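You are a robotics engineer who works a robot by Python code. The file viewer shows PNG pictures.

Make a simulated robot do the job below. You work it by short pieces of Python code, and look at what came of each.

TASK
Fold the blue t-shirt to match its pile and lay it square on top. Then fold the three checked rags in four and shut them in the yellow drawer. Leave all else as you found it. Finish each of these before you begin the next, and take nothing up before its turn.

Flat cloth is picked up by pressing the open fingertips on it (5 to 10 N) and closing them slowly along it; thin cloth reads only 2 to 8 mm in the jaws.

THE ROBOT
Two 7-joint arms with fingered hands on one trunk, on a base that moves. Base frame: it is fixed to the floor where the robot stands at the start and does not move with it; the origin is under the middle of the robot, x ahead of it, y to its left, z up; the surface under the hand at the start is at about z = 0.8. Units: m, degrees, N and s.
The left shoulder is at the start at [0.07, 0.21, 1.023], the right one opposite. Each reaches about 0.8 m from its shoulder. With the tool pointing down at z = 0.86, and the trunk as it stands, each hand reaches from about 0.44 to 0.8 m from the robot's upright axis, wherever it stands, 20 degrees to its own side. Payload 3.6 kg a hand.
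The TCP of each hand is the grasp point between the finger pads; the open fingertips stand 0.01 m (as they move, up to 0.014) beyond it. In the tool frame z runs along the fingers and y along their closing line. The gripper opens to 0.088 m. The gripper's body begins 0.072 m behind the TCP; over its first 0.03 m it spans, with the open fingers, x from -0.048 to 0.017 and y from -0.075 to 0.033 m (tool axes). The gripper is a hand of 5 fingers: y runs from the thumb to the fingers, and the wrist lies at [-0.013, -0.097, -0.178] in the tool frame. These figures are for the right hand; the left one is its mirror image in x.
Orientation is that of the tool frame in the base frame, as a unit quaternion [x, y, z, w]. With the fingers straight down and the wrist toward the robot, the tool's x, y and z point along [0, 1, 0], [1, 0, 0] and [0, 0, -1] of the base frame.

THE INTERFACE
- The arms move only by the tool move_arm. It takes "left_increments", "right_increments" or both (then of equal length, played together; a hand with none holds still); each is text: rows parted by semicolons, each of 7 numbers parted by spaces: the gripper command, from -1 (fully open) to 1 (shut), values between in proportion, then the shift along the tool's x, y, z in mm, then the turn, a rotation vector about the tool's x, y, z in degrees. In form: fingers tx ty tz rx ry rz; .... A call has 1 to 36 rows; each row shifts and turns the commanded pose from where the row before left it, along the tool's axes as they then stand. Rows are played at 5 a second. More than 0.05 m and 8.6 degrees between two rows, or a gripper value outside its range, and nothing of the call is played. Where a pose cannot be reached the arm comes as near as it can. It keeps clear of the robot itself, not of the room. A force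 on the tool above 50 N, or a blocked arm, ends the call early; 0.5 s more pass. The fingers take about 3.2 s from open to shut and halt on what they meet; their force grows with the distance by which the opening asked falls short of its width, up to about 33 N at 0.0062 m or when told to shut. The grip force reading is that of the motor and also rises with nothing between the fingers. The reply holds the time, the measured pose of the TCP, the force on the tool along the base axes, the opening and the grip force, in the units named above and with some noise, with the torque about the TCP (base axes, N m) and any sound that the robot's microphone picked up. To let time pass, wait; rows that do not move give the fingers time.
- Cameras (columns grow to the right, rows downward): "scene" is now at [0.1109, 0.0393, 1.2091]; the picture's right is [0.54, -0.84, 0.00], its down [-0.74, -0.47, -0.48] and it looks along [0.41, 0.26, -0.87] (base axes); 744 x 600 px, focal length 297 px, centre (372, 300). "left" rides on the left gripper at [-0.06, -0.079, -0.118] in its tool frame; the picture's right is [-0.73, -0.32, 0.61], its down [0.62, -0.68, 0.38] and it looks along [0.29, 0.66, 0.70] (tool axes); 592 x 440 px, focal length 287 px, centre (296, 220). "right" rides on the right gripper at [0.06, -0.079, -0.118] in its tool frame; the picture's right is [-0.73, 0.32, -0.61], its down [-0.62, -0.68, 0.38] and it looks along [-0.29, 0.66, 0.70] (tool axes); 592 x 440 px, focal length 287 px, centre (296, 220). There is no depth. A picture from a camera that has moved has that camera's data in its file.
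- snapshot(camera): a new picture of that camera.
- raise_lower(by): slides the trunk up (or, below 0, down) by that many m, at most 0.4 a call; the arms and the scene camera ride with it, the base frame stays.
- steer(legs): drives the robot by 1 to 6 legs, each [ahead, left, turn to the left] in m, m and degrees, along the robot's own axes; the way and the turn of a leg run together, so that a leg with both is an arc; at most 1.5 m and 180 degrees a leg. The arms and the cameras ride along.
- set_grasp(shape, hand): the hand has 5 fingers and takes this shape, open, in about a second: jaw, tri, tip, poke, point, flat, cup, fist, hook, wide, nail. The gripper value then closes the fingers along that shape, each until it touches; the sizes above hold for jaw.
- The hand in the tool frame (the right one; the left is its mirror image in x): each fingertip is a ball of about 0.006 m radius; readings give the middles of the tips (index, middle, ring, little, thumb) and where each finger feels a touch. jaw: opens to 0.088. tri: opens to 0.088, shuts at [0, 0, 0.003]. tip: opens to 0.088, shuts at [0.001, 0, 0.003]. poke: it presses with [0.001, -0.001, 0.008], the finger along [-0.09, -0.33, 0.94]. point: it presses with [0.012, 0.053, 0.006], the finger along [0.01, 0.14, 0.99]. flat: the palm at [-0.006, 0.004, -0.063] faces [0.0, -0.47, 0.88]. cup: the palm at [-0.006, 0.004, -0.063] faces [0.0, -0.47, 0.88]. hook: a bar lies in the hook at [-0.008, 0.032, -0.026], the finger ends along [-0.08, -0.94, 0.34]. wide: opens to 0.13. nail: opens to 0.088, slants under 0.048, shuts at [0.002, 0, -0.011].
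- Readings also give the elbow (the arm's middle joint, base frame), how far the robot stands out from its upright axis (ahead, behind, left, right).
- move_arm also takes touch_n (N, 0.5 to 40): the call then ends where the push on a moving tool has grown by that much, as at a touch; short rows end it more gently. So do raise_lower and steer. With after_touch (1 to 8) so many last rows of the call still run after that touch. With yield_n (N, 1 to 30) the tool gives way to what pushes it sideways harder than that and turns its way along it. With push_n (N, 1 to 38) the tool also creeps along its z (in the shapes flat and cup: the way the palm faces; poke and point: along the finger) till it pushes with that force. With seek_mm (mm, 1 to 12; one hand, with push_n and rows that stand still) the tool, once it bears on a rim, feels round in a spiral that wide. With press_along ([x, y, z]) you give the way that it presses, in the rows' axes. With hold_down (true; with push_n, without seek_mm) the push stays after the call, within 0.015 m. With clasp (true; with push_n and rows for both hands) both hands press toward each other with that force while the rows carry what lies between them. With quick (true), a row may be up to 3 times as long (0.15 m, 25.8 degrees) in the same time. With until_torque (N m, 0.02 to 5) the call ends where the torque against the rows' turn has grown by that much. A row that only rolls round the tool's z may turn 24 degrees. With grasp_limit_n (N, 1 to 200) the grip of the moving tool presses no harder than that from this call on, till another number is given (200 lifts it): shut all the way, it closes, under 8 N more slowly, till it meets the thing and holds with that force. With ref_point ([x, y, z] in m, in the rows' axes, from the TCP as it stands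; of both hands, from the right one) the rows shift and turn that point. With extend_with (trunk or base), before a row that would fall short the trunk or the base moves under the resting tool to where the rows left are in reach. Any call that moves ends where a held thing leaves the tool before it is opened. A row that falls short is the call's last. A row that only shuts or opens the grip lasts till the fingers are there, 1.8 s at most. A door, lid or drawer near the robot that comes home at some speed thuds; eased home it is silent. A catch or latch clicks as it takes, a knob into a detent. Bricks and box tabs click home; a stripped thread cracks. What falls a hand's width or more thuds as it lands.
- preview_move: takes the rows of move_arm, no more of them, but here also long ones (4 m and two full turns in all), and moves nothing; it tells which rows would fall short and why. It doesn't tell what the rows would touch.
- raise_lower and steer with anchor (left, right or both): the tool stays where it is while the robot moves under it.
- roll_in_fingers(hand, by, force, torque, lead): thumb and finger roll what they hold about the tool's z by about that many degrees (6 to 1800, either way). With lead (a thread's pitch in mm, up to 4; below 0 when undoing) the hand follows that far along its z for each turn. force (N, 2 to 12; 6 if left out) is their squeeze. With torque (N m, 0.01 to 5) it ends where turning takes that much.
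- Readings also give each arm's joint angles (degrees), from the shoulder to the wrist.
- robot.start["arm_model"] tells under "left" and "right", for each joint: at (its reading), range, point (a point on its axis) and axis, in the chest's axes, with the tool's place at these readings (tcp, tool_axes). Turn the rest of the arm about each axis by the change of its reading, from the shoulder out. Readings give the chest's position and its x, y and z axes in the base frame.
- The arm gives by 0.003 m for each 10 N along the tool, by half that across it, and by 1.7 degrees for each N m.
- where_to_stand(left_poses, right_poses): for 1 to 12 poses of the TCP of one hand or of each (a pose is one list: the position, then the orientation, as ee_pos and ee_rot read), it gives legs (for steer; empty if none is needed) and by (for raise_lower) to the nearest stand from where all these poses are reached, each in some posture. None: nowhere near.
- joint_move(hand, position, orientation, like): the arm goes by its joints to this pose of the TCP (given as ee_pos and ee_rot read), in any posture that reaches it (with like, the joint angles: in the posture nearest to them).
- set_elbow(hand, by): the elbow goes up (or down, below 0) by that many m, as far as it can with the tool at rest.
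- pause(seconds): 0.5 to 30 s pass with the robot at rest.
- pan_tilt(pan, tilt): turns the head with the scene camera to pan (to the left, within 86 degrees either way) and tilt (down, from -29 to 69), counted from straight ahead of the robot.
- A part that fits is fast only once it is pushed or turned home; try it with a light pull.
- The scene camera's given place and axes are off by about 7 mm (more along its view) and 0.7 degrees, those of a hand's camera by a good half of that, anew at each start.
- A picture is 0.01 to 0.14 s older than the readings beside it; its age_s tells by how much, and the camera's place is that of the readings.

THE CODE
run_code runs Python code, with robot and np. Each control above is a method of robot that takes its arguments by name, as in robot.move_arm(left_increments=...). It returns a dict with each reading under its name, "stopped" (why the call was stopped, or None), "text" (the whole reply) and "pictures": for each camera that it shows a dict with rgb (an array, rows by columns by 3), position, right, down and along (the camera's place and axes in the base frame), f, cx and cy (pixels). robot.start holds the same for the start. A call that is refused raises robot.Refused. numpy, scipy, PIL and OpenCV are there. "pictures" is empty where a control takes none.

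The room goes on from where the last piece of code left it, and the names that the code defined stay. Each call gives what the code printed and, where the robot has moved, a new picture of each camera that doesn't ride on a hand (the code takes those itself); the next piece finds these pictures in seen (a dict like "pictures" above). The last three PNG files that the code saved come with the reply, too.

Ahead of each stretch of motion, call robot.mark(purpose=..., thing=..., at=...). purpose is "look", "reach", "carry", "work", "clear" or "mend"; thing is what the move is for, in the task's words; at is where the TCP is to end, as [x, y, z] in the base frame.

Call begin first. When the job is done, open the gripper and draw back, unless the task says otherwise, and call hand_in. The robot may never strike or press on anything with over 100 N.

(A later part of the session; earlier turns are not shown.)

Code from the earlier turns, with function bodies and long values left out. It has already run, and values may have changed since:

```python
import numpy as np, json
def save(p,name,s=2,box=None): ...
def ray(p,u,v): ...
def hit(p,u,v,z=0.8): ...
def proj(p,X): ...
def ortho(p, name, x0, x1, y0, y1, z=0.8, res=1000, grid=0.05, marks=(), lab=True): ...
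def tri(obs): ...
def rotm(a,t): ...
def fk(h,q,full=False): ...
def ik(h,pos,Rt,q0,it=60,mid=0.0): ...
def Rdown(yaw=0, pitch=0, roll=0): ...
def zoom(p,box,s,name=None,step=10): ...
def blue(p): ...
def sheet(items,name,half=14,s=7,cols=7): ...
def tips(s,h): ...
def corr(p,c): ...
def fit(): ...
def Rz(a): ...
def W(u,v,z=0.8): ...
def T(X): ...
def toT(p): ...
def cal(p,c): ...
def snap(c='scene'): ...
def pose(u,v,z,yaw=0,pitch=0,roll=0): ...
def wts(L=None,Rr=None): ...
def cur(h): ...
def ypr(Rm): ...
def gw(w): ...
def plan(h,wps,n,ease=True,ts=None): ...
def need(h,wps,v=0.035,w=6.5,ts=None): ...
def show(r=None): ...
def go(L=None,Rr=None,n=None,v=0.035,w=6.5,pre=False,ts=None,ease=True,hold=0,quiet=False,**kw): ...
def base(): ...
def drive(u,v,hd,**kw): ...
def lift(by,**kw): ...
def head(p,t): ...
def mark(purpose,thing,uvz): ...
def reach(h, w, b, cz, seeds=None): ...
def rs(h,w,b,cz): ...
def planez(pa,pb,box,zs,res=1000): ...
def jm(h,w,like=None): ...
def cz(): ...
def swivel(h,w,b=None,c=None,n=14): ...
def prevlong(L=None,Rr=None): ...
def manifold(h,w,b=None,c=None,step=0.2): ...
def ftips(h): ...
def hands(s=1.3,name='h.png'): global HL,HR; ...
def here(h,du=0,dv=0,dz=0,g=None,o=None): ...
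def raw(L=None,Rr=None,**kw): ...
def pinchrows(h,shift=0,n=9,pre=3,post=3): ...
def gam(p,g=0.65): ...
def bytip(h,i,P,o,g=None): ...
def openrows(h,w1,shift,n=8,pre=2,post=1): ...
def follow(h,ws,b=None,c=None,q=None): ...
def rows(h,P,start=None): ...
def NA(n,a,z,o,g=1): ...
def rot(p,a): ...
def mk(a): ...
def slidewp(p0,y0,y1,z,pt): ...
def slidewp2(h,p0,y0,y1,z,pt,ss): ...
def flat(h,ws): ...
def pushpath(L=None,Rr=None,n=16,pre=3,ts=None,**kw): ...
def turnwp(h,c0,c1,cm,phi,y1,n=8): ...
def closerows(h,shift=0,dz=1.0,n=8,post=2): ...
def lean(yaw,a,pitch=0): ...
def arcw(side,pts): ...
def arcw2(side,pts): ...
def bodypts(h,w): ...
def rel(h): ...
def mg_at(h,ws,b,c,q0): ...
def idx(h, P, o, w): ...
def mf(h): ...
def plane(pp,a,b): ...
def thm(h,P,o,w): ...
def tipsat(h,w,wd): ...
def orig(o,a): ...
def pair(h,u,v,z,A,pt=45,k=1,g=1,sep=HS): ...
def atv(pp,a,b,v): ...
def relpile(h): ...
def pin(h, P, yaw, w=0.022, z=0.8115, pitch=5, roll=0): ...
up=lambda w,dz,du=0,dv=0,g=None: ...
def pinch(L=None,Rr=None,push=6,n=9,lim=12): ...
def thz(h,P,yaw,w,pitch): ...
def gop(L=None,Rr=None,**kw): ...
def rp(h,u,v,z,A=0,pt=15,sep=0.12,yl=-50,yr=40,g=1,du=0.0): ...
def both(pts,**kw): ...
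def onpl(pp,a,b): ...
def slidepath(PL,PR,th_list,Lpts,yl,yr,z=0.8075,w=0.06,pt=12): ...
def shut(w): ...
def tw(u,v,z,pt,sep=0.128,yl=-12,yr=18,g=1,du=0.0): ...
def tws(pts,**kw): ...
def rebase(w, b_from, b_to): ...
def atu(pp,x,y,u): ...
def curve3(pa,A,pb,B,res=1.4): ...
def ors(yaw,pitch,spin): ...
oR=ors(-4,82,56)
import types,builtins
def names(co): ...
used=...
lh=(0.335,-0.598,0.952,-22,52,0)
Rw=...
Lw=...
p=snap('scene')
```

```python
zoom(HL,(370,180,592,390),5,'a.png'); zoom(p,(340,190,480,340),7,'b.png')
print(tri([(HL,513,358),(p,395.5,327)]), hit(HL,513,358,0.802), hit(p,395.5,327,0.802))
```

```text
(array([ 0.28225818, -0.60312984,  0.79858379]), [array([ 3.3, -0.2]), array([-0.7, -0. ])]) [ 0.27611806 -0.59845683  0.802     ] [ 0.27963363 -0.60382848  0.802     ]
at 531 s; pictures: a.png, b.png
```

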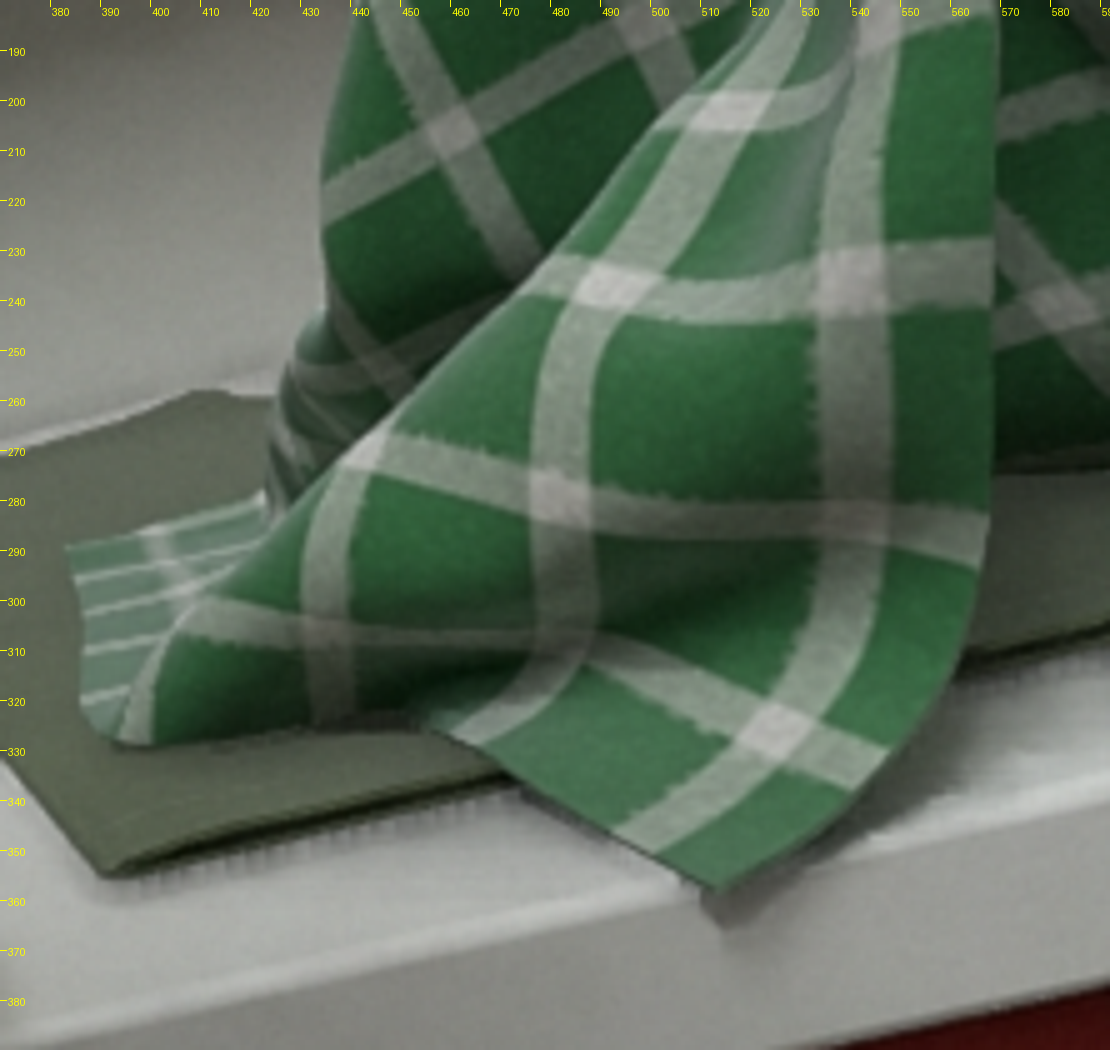

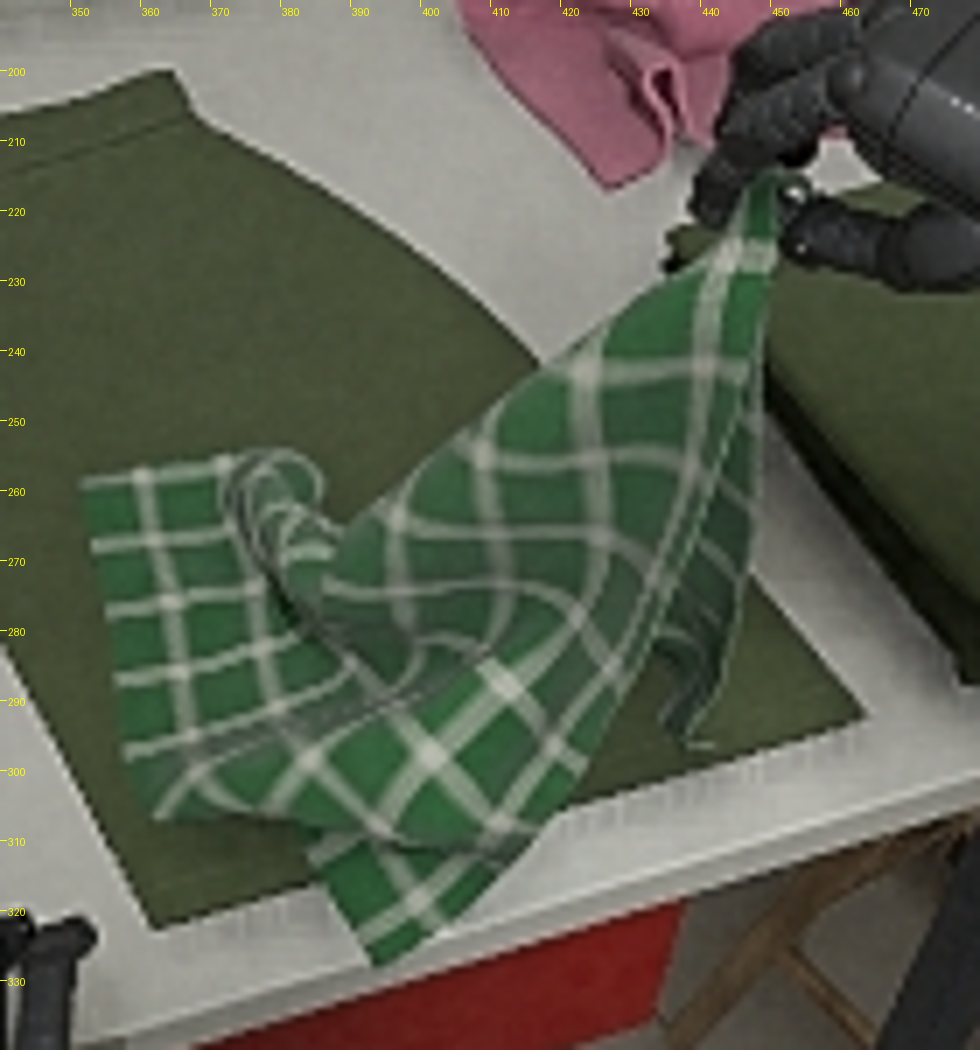

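```python
Rw=[(0.29,-0.63,1.115)+ors(22,45,-15)+(1,),(0.275,-0.535,1.138)+ors(28,45,-15)+(1,)]
Lw=[(0.22,-0.475,0.885)+ors(-27,68,-35)+(gw(0.046),),(0.21,-0.47,0.875)+ors(-26,74,-45)+(gw(0.046),)]
follow('right',Rw); follow('left',Lw)
gop(L=Lw,Rr=Rw,v=0.02)
hands(); p=snap('scene'); zoom(p,(300,170,450,350),6,'b.png')
```

```text
right [0.29, -0.63, 1.115, 42.754, 43.08, -14.511] [ 56  51 -58 118  55 -24   8] err 0.000 mg 25 elb [-0.11 -0.89  1.12] wr [ 0.13 -0.74  1.18]
   right [0.275, -0.535, 1.138, 48.754, 43.08, -14.511] [ 57  38 -57 124  45 -35  16] err 0.000 mg 20 elb [-0.06 -0.86  1.1 ] wr [ 0.13 -0.66  1.2 ]
   left [0.22, -0.475, 0.885, 34.854, 49.421, -54.839] [ -14   13  -44  105 -104  -62  133] err 0.000 mg 19 elb [-0.09 -0.16  0.92] wr [ 0.02 -0.43  0.87]
   left [0.21, -0.47, 0.875, 48.59, 42.821, -67.927] [ -15    9  -44   98 -110  -68  148] err 0.000 mg 12 elb [-0.1  -0.18  0.92] wr [ 0.01 -0.44  0.85]
t 534.4 stopped None {}
  left [ 0.2103 -0.4702  0.8765] [ 48.4  42.9 -67.8] F [0.9 1.8 3.2] w 0.0453 gf 0.1 q [-13.1, 10.9, -47.3, 99.0, -106.8, -71.1, 145.8] elb [-0.09 -0.17  0.92]
  right [ 0.2755 -0.5342  1.1396] [ 48.4  43.2 -14.4] F [ 0.4 -3.1  2.7] w 0.0042 gf 12.5 q [57.6, 38.9, -57.2, 124.2, 44.1, -35.3, 17.6] elb [-0.06 -0.86  1.1 ]
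at 535 s; pictures: scene, h.png, b.png
```

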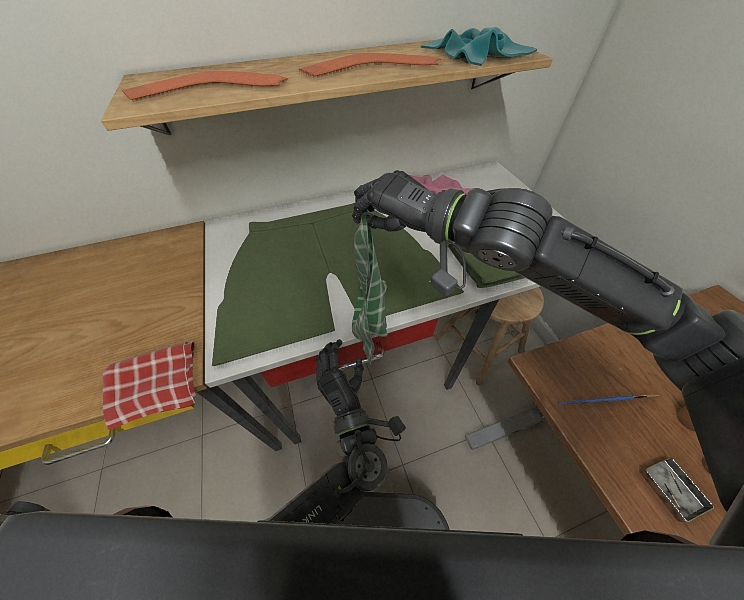

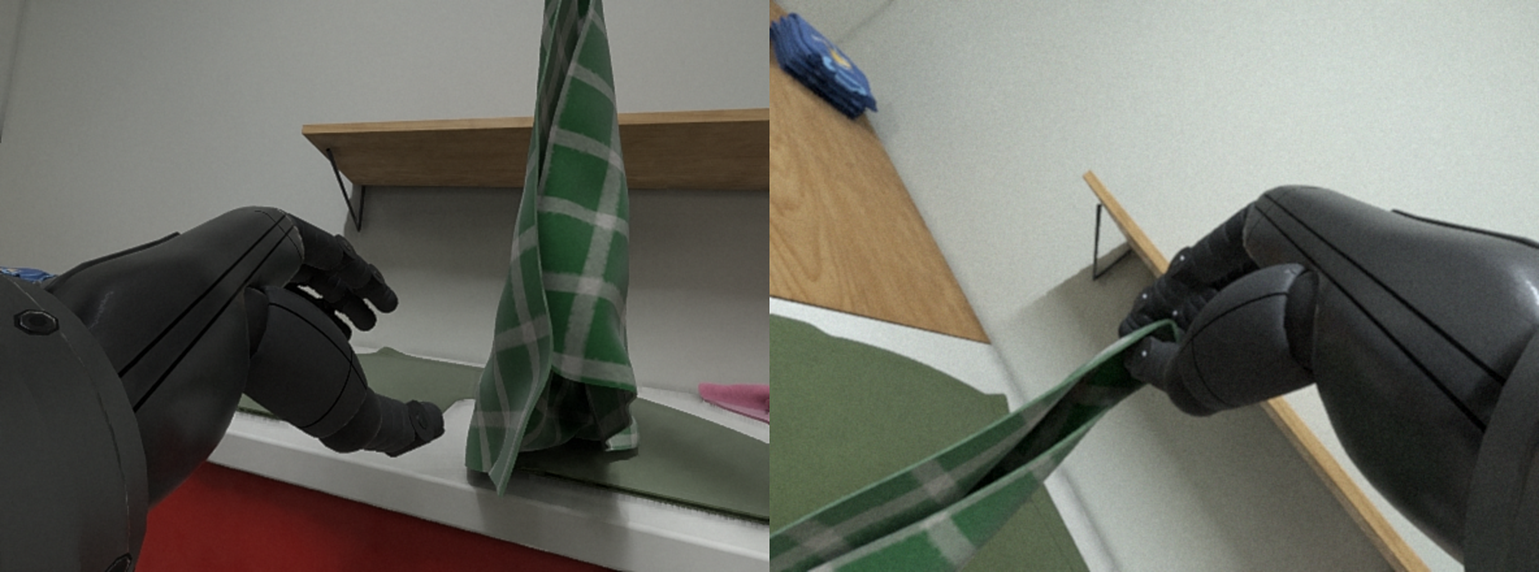

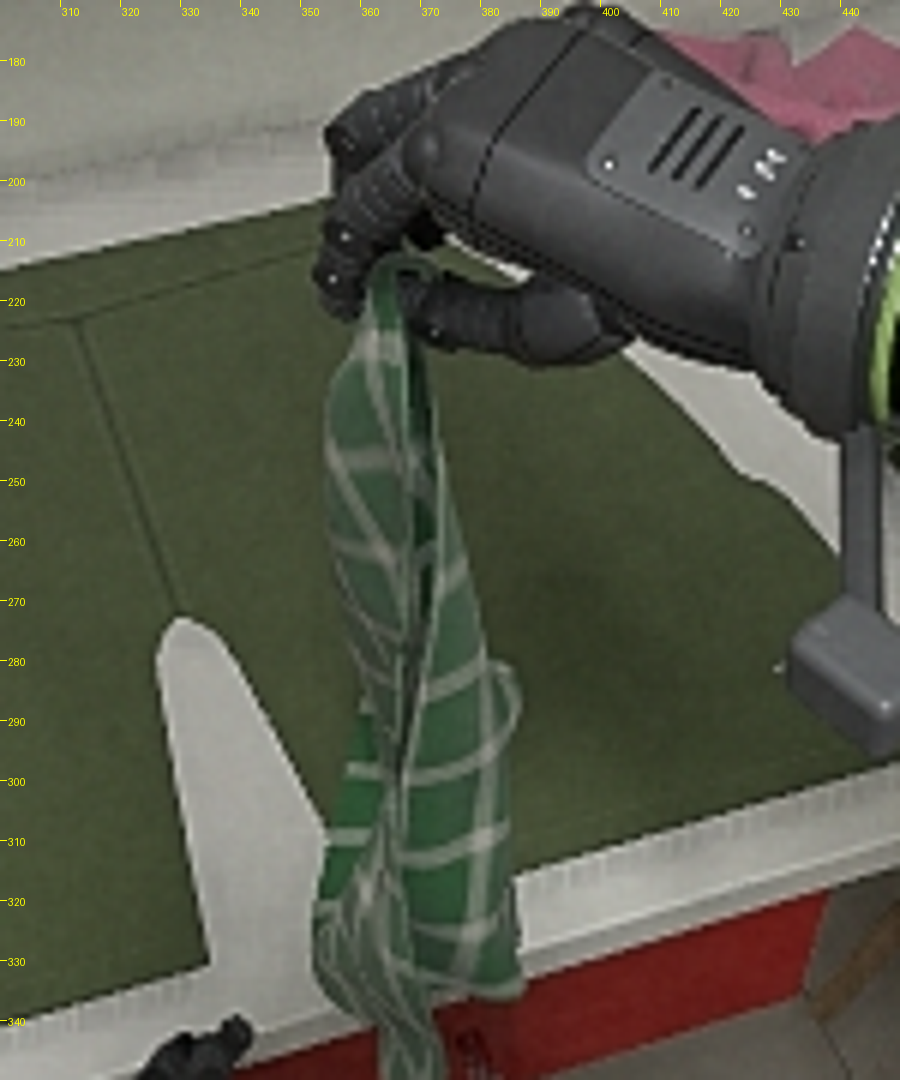

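```python
zoom(HL,(340,200,510,400),6,'a.png'); zoom(p,(335,290,405,375),12,'b.png')
print(tri([(HL,385,380),(p,371,361)]))
print(proj(p,ftips('left')[4])[0],proj(p,ftips('left')[0])[0],proj(p,ftips('right')[4])[0])
```

```text
(array([ 0.19767887, -0.51484286,  0.83580361]), [array([-2. , -0.2]), array([ 0.4, -0.1])])
[358.95164254 360.65658331] [339.72148653 342.47001437] [364.31057293 219.37902678]
at 535 s; pictures: a.png, b.png
```

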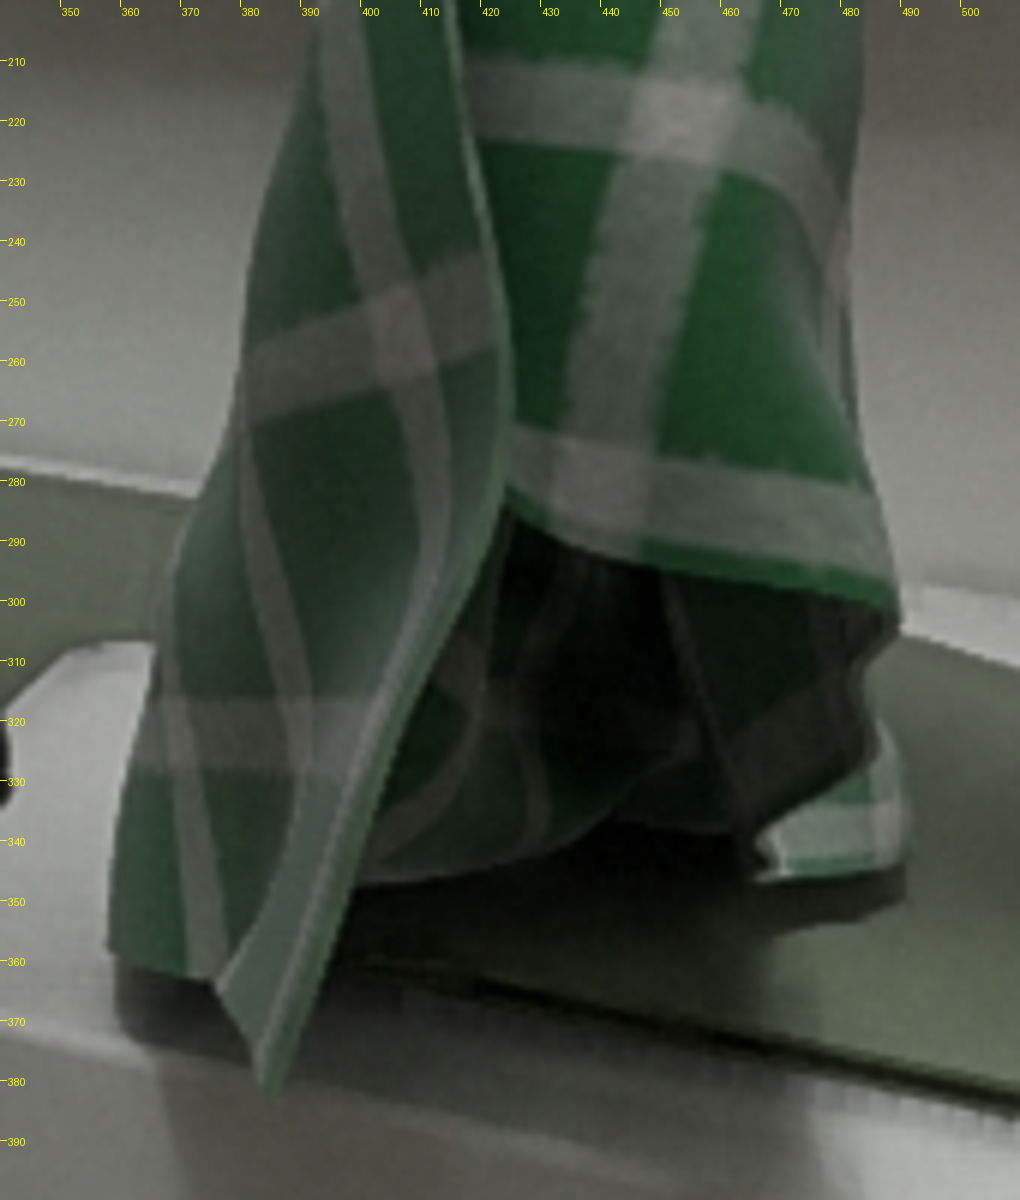

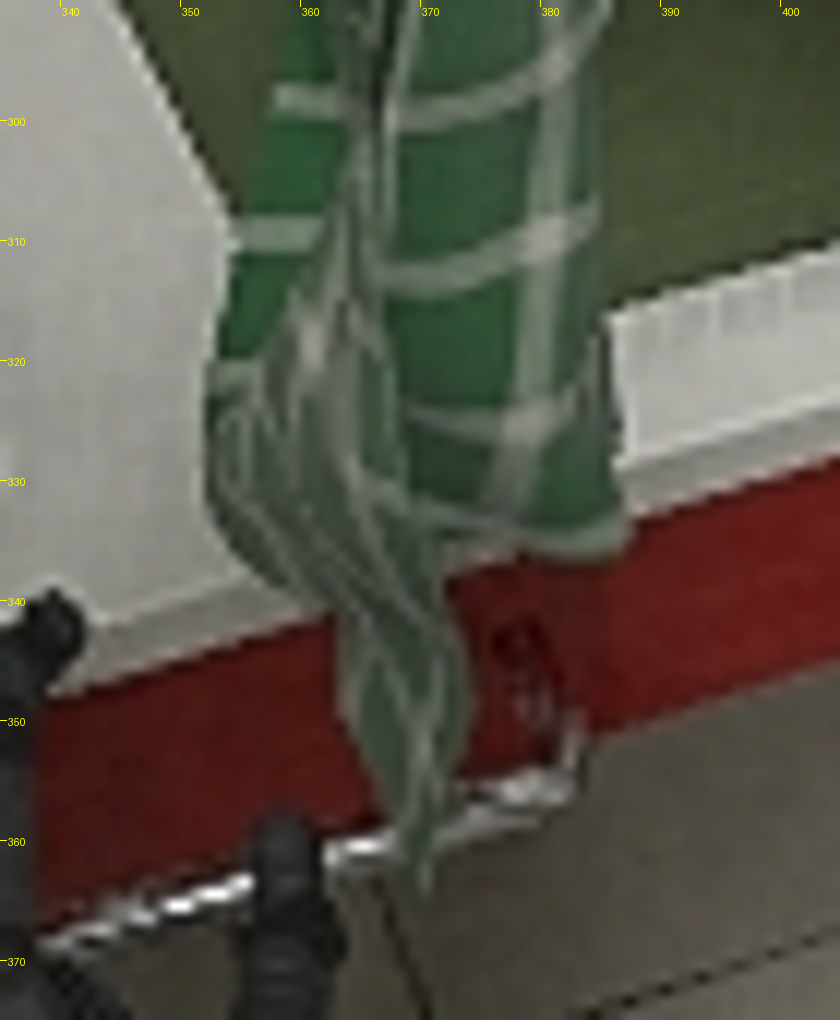

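```python
for nm,l_,s_ in [('A',(385,382),(370.3,364.5)),('s1',(406,323),(373.5,345)),('le2',(376,365),(363.5,349)),('s2',(422,250),(371,333))]:
    print(nm,tri([(HL,*l_),(p,*s_)]))
for o_ in [ors(-26,74,-45),ors(-20,68,-45),ors(-20,60,-50)]:
    Lw=[(0.168,-0.478,0.862)+o_+(gw(0.046),),(0.163,-0.502,0.85)+o_+(gw(0.046),),(0.209,-0.516,0.849)+o_+(gw(0.04),)]
    follow('left',Lw); rr=go(L=Lw,v=0.02,pre=True,quiet=True)
```

```text
A (array([ 0.18956444, -0.51253685,  0.83818153]), [array([-6.9, -0.8]), array([ 1.2, -0.5])])
s1 (array([ 0.22108508, -0.52626145,  0.85712201]), [array([3.1, 0.2]), array([-0.7,  0.2])])
le2 (array([ 0.23476241, -0.51043237,  0.82704764]), [array([-3.3, -0.2]), array([ 0.8, -0.3])])
s2 (array([ 0.2285661 , -0.52791061,  0.89545111]), [array([-4.9, -0.1]), array([ 1.2, -0.3])])
   left [0.168, -0.478, 0.862, 48.59, 42.821, -67.927] [ -19    7  -47   96 -115  -72  150] err 0.000 mg 8 elb [-0.12 -0.18  0.92] wr [-0.03 -0.45  0.84]
   left [0.163, -0.502, 0.85, 48.59, 42.821, -67.927] [ -16    3  -48   89 -116  -74  152] err 0.000 mg 6 elb [-0.12 -0.21  0.92] wr [-0.04 -0.47  0.82]
   left [0.209, -0.516, 0.849, 48.59, 42.821, -67.927] [  -9    2  -47   85 -112  -72  151] err 0.000 mg 9 elb [-0.09 -0.23  0.92] wr [ 0.01 -0.49  0.82]
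10 rows: every row is in reach
left fingertips at the last pose, as now bent (base frame): [[0.314, -0.455, 0.872], [0.314, -0.444, 0.863], [0.311, -0.433, 0.854], [0.303, -0.42, 0.849], [0.291, -0.488, 0.829]]
   left [0.168, -0.478, 0.862, 49.464, 40.967, -60.257] [ -21    1  -44   97 -113  -72  142] err 0.000 mg 9 elb [-0.15 -0.21  0.93] wr [-0.03 -0.47  0.86]
   left [0.163, -0.502, 0.85, 49.464, 40.967, -60.257] [ -19   -3  -45   91 -114  -74  144] err 0.000 mg 7 elb [-0.14 -0.23  0.93] wr [-0.04 -0.49  0.84]
   left [0.209, -0.516, 0.849, 49.464, 40.967, -60.257] [ -12   -4  -43   87 -110  -72  143] err 0.000 mg 9 elb [-0.11 -0.25  0.92] wr [ 0.01 -0.51  0.84]
12 rows: every row is in reach
left fingertips at the last pose, as now bent (base frame): [[0.314, -0.454, 0.871], [0.312, -0.444, 0.862], [0.308, -0.433, 0.854], [0.297, -0.42, 0.851], [0.291, -0.489, 0.83]]
   left [0.168, -0.478, 0.862, 47.24, 33.826, -52.995] [ -24   -2  -42  103 -105  -68  134] err 0.000 mg 12 elb [-0.17 -0.22  0.93] wr [-0.03 -0.48  0.89]
   left [0.163, -0.502, 0.85, 47.24, 33.826, -52.995] [ -22   -5  -44   97 -107  -71  136] err 0.000 mg 10 elb [-0.16 -0.24  0.93] wr [-0.04 -0.5   0.88]
   left [0.209, -0.516, 0.849, 47.24, 33.826, -52.995] [ -14   -6  -41   93 -102  -69  134] err 0.000 mg 12 elb [-0.12 -0.26  0.92] wr [ 0.01 -0.51  0.88]
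15 rows: every row is in reach
left fingertips at the last pose, as now bent (base frame): [[0.317, -0.452, 0.868], [0.313, -0.442, 0.859], [0.306, -0.432, 0.851], [0.295, -0.42, 0.848], [0.288, -0.49, 0.832]]
at 535 s; pictures: scene
```

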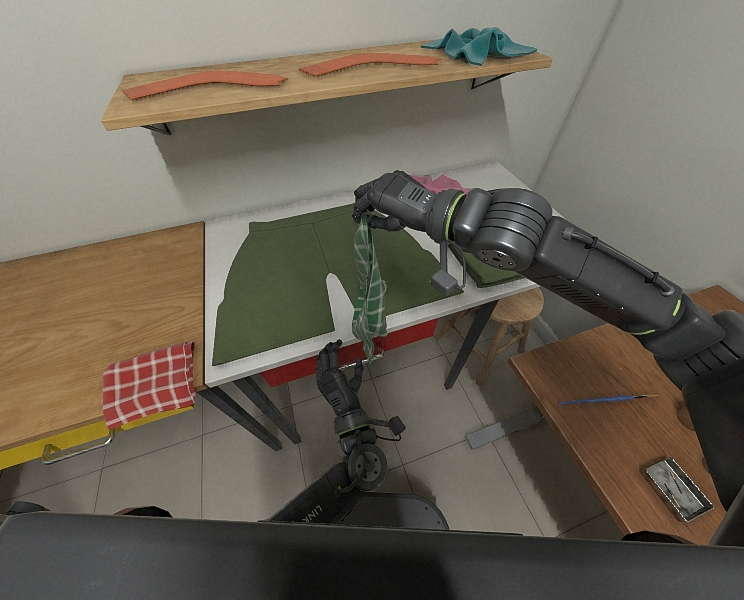

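```python
oL=ors(-22,68,-48)
Lw=[(0.178,-0.476,0.862)+oL+(gw(0.046),),(0.172,-0.506,0.845)+oL+(gw(0.046),),(0.215,-0.517,0.8435)+oL+(gw(0.042),)]
mark('reach','green checked rag',Lw[-1][:3])
gop(L=Lw,v=0.016)
hands(); p=snap('scene'); zoom(p,(335,290,405,375),10,'b.png'); zoom(HL,(220,170,420,370),5,'a.png')
Pt,Rt=cur('left'); X=Pt+Rt@np.array([0,0,0.003]); print(X,proj(HL,X)[0],proj(p,X)[0])
```

```text
t 538.4 stopped None {}
  left [ 0.2145 -0.517   0.8445] [ 49.4  38.2 -61.6] F [0.9 1.4 2.9] w 0.042 gf 0.0 q [-8.9, -0.9, -46.7, 86.7, -104.2, -73.9, 144.4] elb [-0.09 -0.24  0.92]
  right [ 0.2755 -0.535   1.1389] [ 48.4  43.2 -14.4] F [ 0.2 -3.1  2.8] w 0.0042 gf 11.9 q [57.5, 39.0, -57.2, 124.2, 44.1, -35.2, 17.6] elb [-0.06 -0.86  1.1 ]
[ 0.21703882 -0.51802037  0.84337678] [307.00936734 273.91016404] [369.72067521 351.0837337 ]
at 538 s; pictures: scene, h.png, b.png, a.png
```

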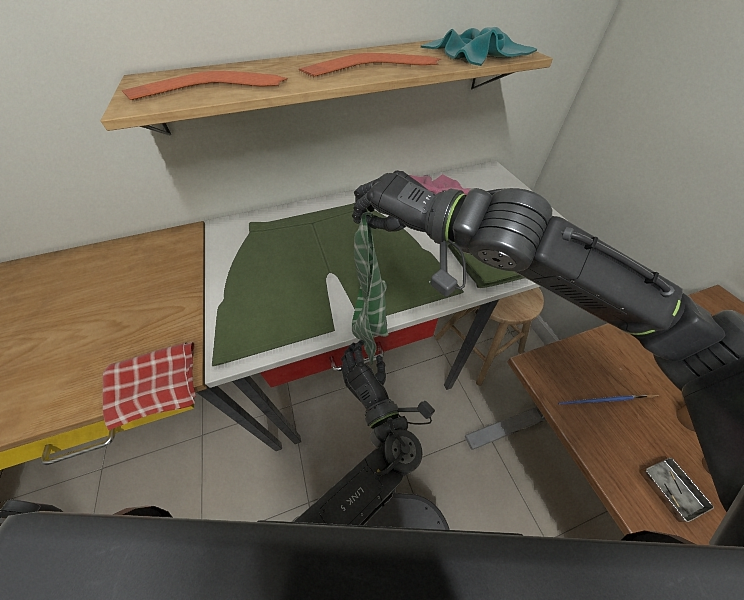

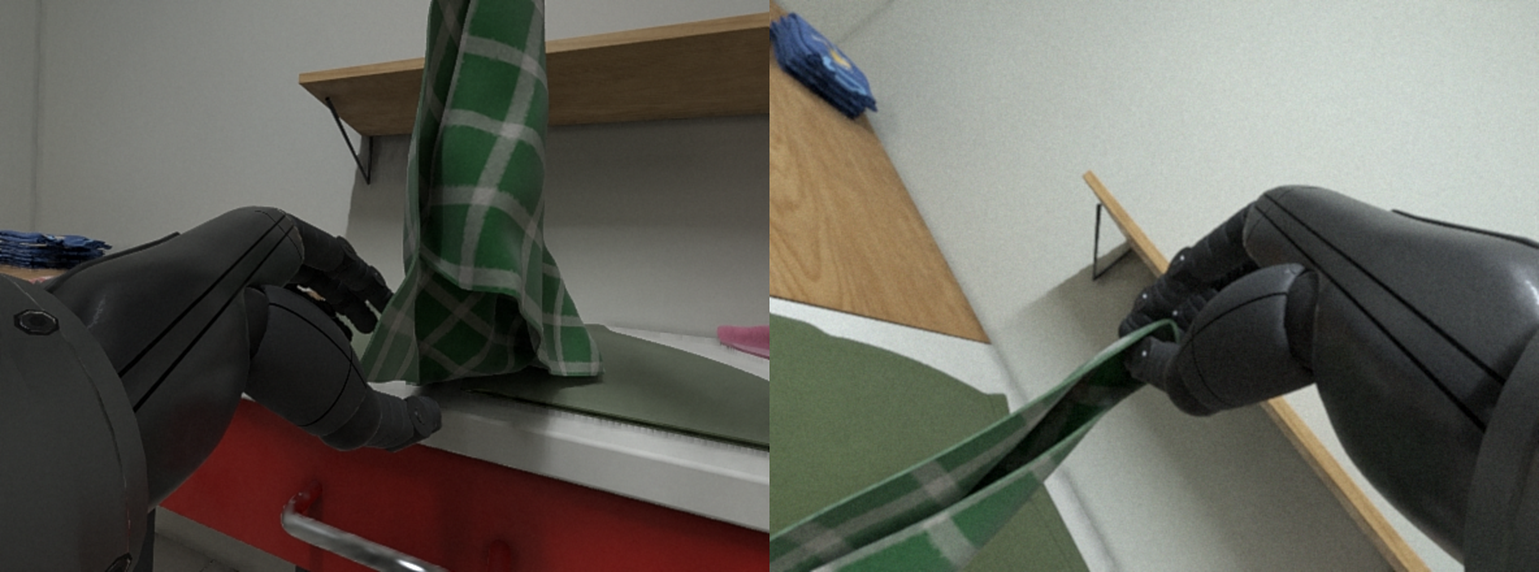

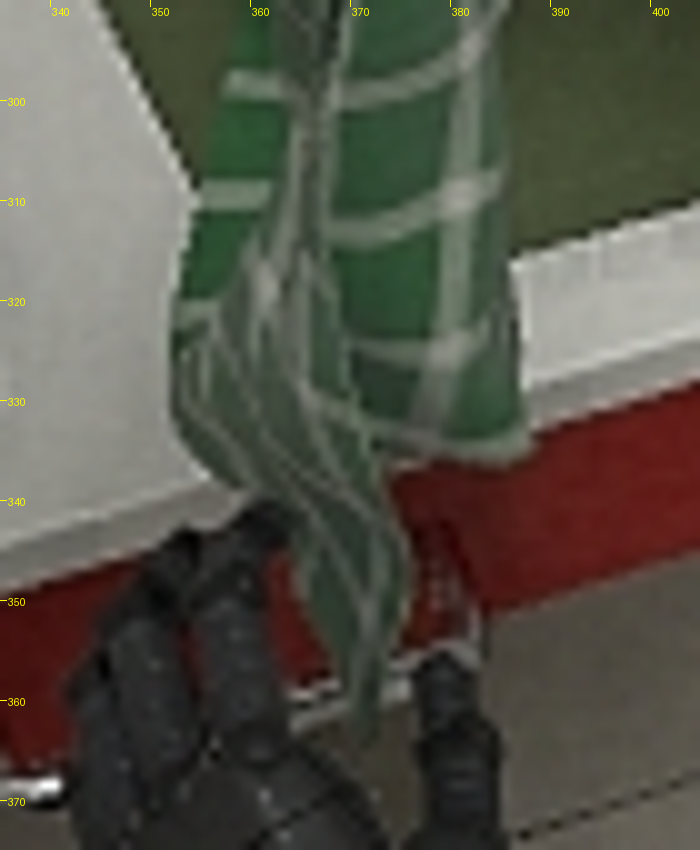

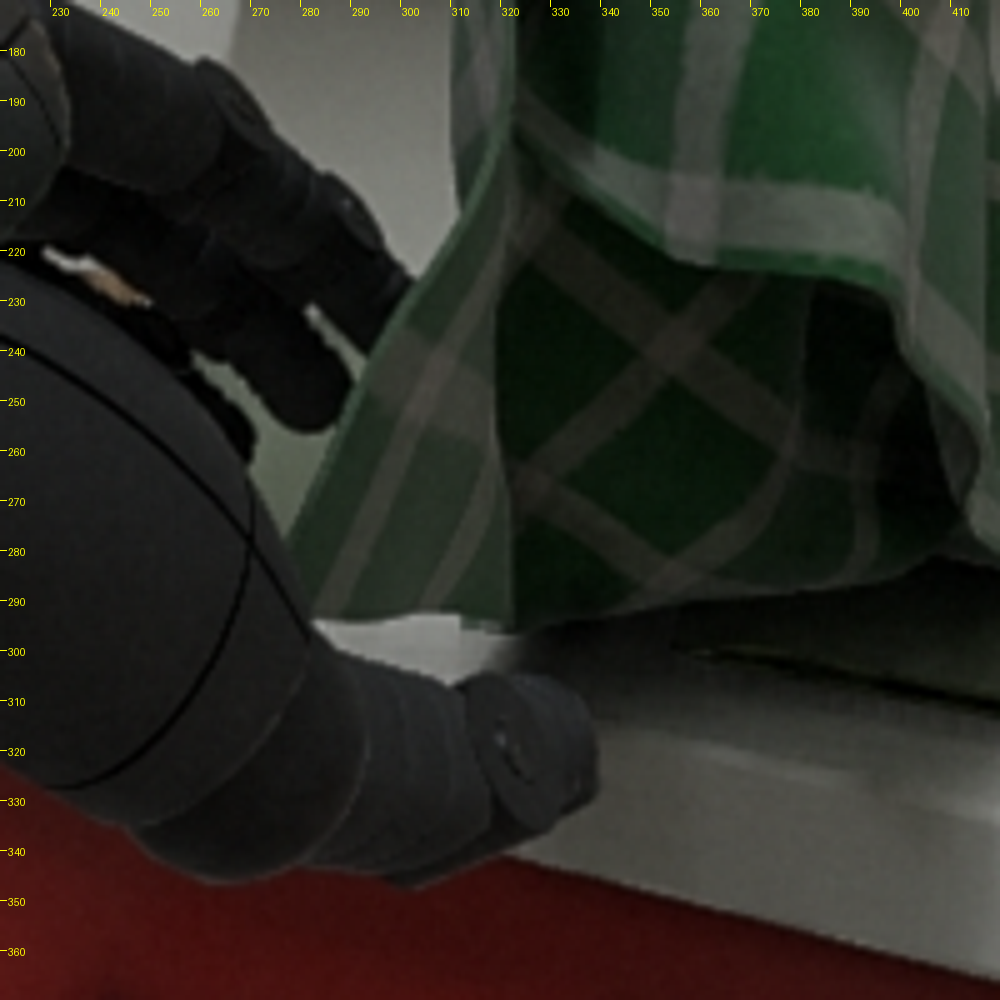

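```python
gop(L=[(0.211,-0.518,0.8455)+oL+(1,)],n=9,ease=False,hold=2,grasp_limit_n=12)
hands(); p=snap('scene'); zoom(HL,(220,170,420,370),5,'a.png')
```

```text
t 542.4 stopped None {}
  left [ 0.2111 -0.519   0.847 ] [ 49.4  38.1 -61.5] F [1.  1.5 2.7] w 0.0045 gf 12.0 q [-9.2, -1.2, -47.0, 87.1, -104.4, -74.1, 143.8] elb [-0.09 -0.24  0.92]
  right [ 0.2754 -0.535   1.139 ] [ 48.4  43.2 -14.4] F [ 0.4 -2.8  2.9] w 0.0042 gf 11.9 q [57.5, 39.0, -57.2, 124.2, 44.1, -35.2, 17.6] elb [-0.06 -0.86  1.1 ]
at 543 s; pictures: scene, h.png, a.png
```

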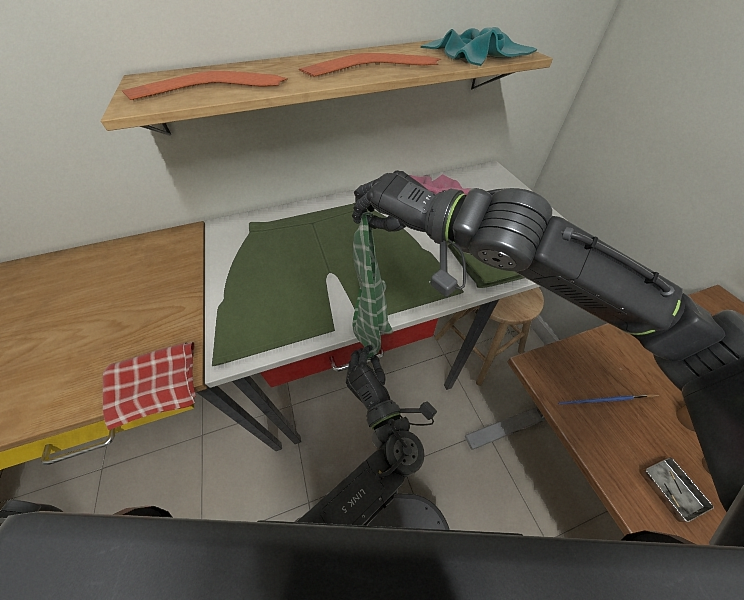

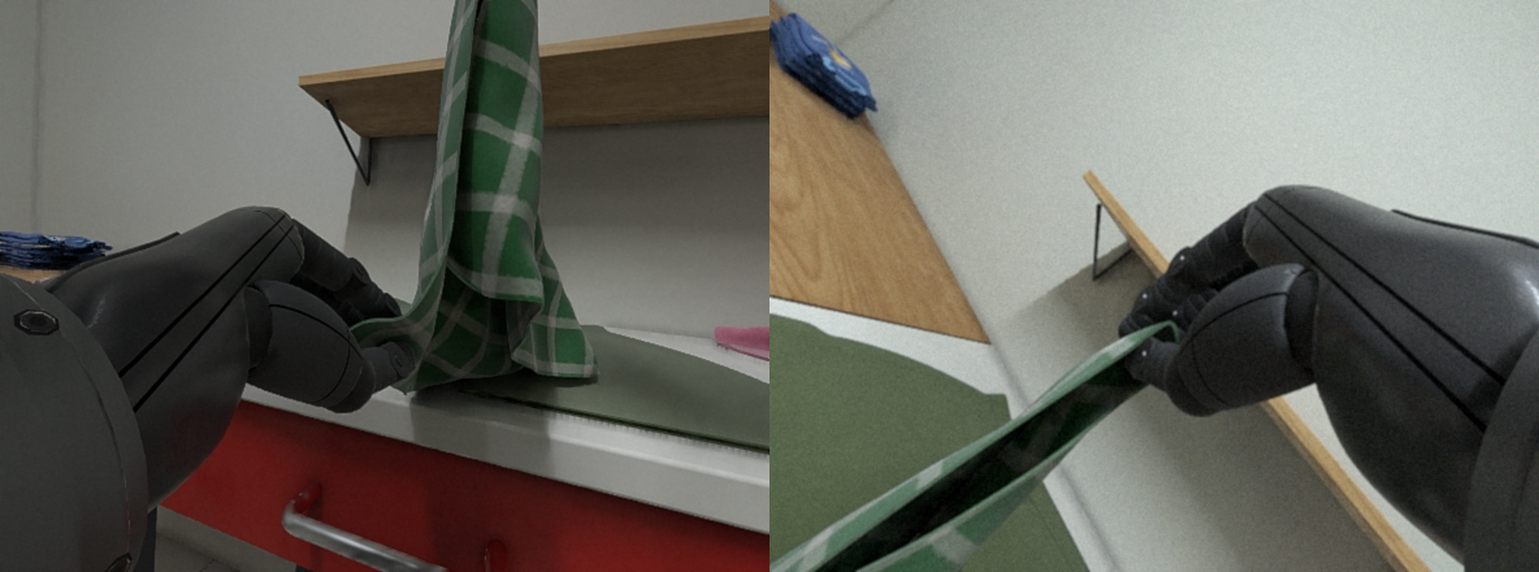

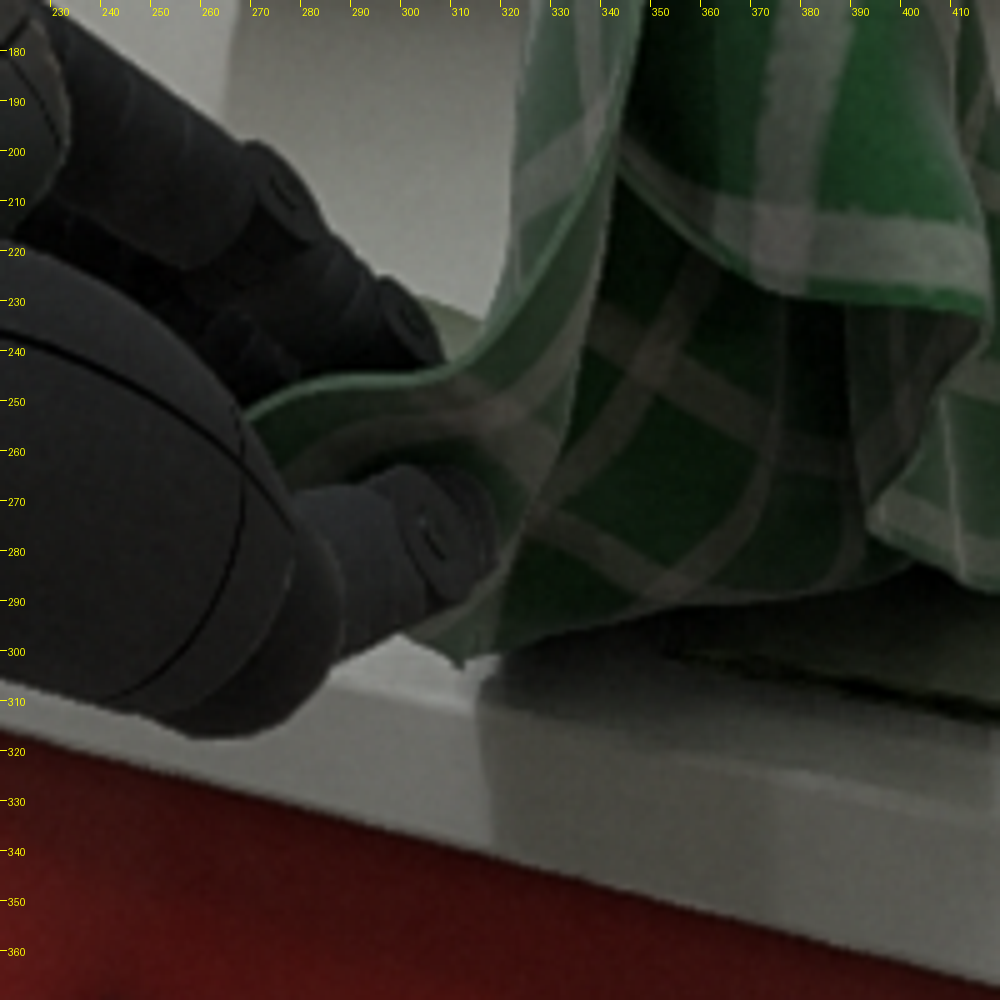

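```python
import io,contextlib,re
PIN=np.array([0.069,0.677,0.946])
def fol(h,ws,b=None,c=None,q=None):
    s=io.StringIO()
    with contextlib.redirect_stdout(s): follow(h,ws,b=b,c=c,q=q)
    for line in s.getvalue().strip().split('\n'):
        m=re.search(r'elb \[(.*?)\] wr \[(.*?)\]',line)
        e=np.array(m.group(1).split(),float); w=np.array(m.group(2).split(),float)
        t=np.clip((PIN-e)@(w-e)/((w-e)@(w-e)),0,1); d=np.linalg.norm(e+t*(w-e)-PIN)
        print(line+(' pin %.2f'%d if h=='left' else ''))
B3=(-0.25,0.23,6); b0=base()
kw=dict(sep=0.292,yl=-32,yr=26)
l,r=tw(0.25,0.30,1.125,35,**kw); l,r=rebase(l,b0,B3),rebase(r,b0,B3); print(np.round(l,3),np.round(r,3))
Lw=[(0.25,-0.485,0.97)+ors(-38,52,-22)+(1,),l]; Rw=[(0.262,-0.61,1.135)+ors(16,40,-8)+(1,),r]
fol('left',Lw); fol('right',Rw)
Ls,Rs=tws([(0.24,0.30,1.06,35),(0.33,0.30,1.03,35),(0.44,0.30,0.89,35),(0.35,0.30,0.88,35),(0.275,0.30,0.82,35)],**kw)
fol('left',Ls,b=B3,c=1.222); fol('right',Rs,b=B3,c=1.222)
```

```text
[  0.35   -0.43    1.125 -58.9    35.      0.      1.   ] [ 0.218 -0.69   1.125 -0.9   35.     0.     1.   ]
left [0.25, -0.485, 0.97, -4.725, 46.939, -25.617] [-11  20 -35 131 -52 -45  73] err 0.000 mg 12 elb [-0.05 -0.13  0.93] wr [ 0.08 -0.38  1.01] pin 0.82
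   left [0.35, -0.43, 1.125, -58.9, 35.0, 0.0] [ 48  68 -44 126  60 -34  22] err 0.000 mg 18 elb [ 0.15 -0.01  1.15] wr [ 0.27 -0.27  1.22] pin 0.72
right [0.262, -0.61, 1.135, 26.396, 39.534, -6.661] [ 54  47 -52 130  34 -47  36] err 0.000 mg 13 elb [-0.1  -0.88  1.1 ] wr [ 0.09 -0.69  1.21]
   right [0.218, -0.69, 1.125, -0.9, 35.0, 0.0] [ 58  61 -57 141  23 -63  62] err 0.000 mg 3 elb [-0.15 -0.91  1.14] wr [ 0.04 -0.7   1.22]
left [0.24, 0.446, 1.06, -32.0, 35.0, 0.0] [ 52  72 -62 126  40 -21  38] err 0.000 mg 18 elb [-0.13  0.74  1.16] wr [0.09 0.55 1.15] pin 0.22
   left [0.33, 0.446, 1.03, -32.0, 35.0, 0.0] [ 59  58 -69 104  56 -17  18] err 0.000 mg 40 elb [-0.07  0.71  1.14] wr [0.18 0.55 1.12] pin 0.19
   left [0.44, 0.446, 0.89, -32.0, 35.0, 0.0] [  69   30 -101   52   32   17   50] err 0.000 mg 46 elb [0.04 0.6  1.12] wr [0.29 0.55 0.98] pin 0.17
   left [0.35, 0.446, 0.88, -32.0, 35.0, 0.0] [ 51  47 -78  82  32   3  33] err 0.000 mg 62 elb [-0.04  0.67  1.08] wr [0.2  0.55 0.97] pin 0.10
   left [0.275, 0.446, 0.82, -32.0, 35.0, 0.0] [ 27  48 -60  89  26   3  24] err 0.000 mg 55 elb [-0.11  0.67  1.03] wr [0.13 0.55 0.91] pin 0.09
right [0.24, 0.154, 1.06, 26.0, 35.0, 0.0] [ 31  55 -43 141  11 -60  55] err 0.000 mg 3 elb [-0.02 -0.2   1.07] wr [0.08 0.06 1.15]
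   right [0.33, 0.154, 1.03, 26.0, 35.0, 0.0] [ 38  49 -47 120  14 -47  49] err 0.000 mg 24 elb [ 0.01 -0.17  1.06] wr [0.17 0.06 1.12]
   right [0.44, 0.154, 0.89, 26.0, 35.0, 0.0] [ 40  32 -53  76   8 -17  44] err 0.000 mg 55 elb [ 0.04 -0.1   1.02] wr [0.28 0.06 0.98]
   right [0.35, 0.154, 0.88, 26.0, 35.0, 0.0] [ 22  37 -43  98  -3 -26  47] err 0.000 mg 45 elb [-0.03 -0.13  0.99] wr [0.19 0.06 0.97]
   right [0.275, 0.154, 0.82, 26.0, 35.0, 0.0] [  3  33 -35 103 -19 -21  51] err 0.000 mg 41 elb [-0.11 -0.12  0.96] wr [0.12 0.06 0.91]
at 543 s; pictures: none, as the robot has not moved
```

```python
B3=(-0.29,0.19,4); b0=base(); VC=0.268
l,r=tw(0.245,VC,1.125,35,**kw); l,r=rebase(l,b0,B3),rebase(r,b0,B3); print(np.round(l,3),np.round(r,3))
Lw=[(0.27,-0.49,0.97)+ors(-38,52,-22)+(1,),l]; Rw=[(0.275,-0.615,1.135)+ors(16,40,-8)+(1,),r]
fol('left',Lw); fol('right',Rw)
Ls,Rs=tws([(0.24,VC,1.06,35),(0.33,VC,1.03,35),(0.44,VC,0.89,35),(0.35,VC,0.88,35),(0.275,VC,0.82,35)],**kw)
fol('left',Ls,b=B3,c=1.222); fol('right',Rs,b=B3,c=1.222)
mark('work','green checked rag',l[:3])
gop(L=Lw,Rr=Rw,v=0.025)
hands(); p=snap('scene')
```

```text
[  0.386  -0.419   1.125 -56.9    35.      0.      1.   ] [ 0.263 -0.683  1.125  1.1   35.     0.     1.   ]
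left [0.27, -0.49, 0.97, -4.725, 46.939, -25.617] [ -7  20 -34 129 -49 -44  73] err 0.000 mg 15 elb [-0.04 -0.14  0.93] wr [ 0.1  -0.39  1.01] pin 0.82
   left [0.386, -0.419, 1.125, -56.9, 35.0, 0.0] [ 52  68 -47 119  65 -32  17] err 0.000 mg 25 elb [ 0.15 -0.01  1.16] wr [ 0.3  -0.26  1.22] pin 0.72
right [0.275, -0.615, 1.135, 26.396, 39.534, -6.661] [ 55  46 -52 127  36 -46  34] err 0.000 mg 16 elb [-0.09 -0.88  1.11] wr [ 0.1  -0.69  1.21]
   right [0.263, -0.683, 1.125, 1.1, 35.0, 0.0] [ 60  53 -58 132  25 -61  58] err 0.000 mg 12 elb [-0.12 -0.9   1.13] wr [ 0.08 -0.7   1.22]
left [0.24, 0.414, 1.06, -32.0, 35.0, 0.0] [ 60  71 -69 118  47 -18  32] err 0.000 mg 25 elb [-0.14  0.69  1.17] wr [0.09 0.52 1.15] pin 0.24
   left [0.33, 0.414, 1.03, -32.0, 35.0, 0.0] [ 67  57 -77  95  72 -13   6] err 0.000 mg 49 elb [-0.07  0.66  1.15] wr [0.18 0.52 1.12] pin 0.21
   left [0.44, 0.414, 0.89, -32.0, 35.0, 0.0] [ 52  13 -20  28  98 -38 -84] err 0.000 mg 26 elb [0.01 0.48 1.06] wr [0.29 0.52 0.98] pin 0.21
   left [0.35, 0.414, 0.88, -32.0, 35.0, 0.0] [ 28  26 -23  71  84 -31 -55] err 0.000 mg 49 elb [-0.09  0.54  0.99] wr [0.2  0.52 0.97] pin 0.15
   left [0.275, 0.414, 0.82, -32.0, 35.0, 0.0] [ 12  26 -16  80  87 -29 -64] err 0.000 mg 48 elb [-0.16  0.54  0.96] wr [0.13 0.52 0.91] pin 0.15
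right [0.24, 0.122, 1.06, 26.0, 35.0, 0.0] [ 38  48 -47 131  14 -57  50] err 0.000 mg 13 elb [-0.04 -0.22  1.06] wr [0.08 0.03 1.15]
   right [0.33, 0.122, 1.03, 26.0, 35.0, 0.0] [ 45  42 -51 109  18 -44  44] err 0.000 mg 35 elb [-0.01 -0.19  1.06] wr [0.17 0.03 1.12]
   right [0.44, 0.122, 0.89, 26.0, 35.0, 0.0] [ 49  24 -59  59  18 -11  37] err 0.000 mg 46 elb [ 0.03 -0.1   1.04] wr [0.28 0.03 0.98]
   right [0.35, 0.122, 0.88, 26.0, 35.0, 0.0] [ 30  30 -45  87   5 -22  39] err 0.000 mg 53 elb [-0.04 -0.14  0.99] wr [0.19 0.03 0.97]
   right [0.275, 0.122, 0.82, 26.0, 35.0, 0.0] [ 12  28 -38  93 -10 -19  42] err 0.000 mg 50 elb [-0.12 -0.14  0.95] wr [0.12 0.03 0.91]
t 546.9 stopped None {}
  left [ 0.3854 -0.4179  1.1267] [-56.9  35.1   0.1] F [0.2 0.5 1.1] w 0.0042 gf 11.9 q [55.7, 68.8, -50.8, 119.7, 63.8, -31.1, 19.6] elb [ 0.16 -0.01  1.16]
  right [ 0.2634 -0.6823  1.1267] [ 1.2 35.  -0.3] F [ 0.5 -2.4  1.3] w 0.0042 gf 11.7 q [48.3, 47.0, -43.1, 132.1, 25.6, -65.5, 46.8] elb [-0.11 -0.88  1.09]
at 548 s; pictures: scene, h.png
```

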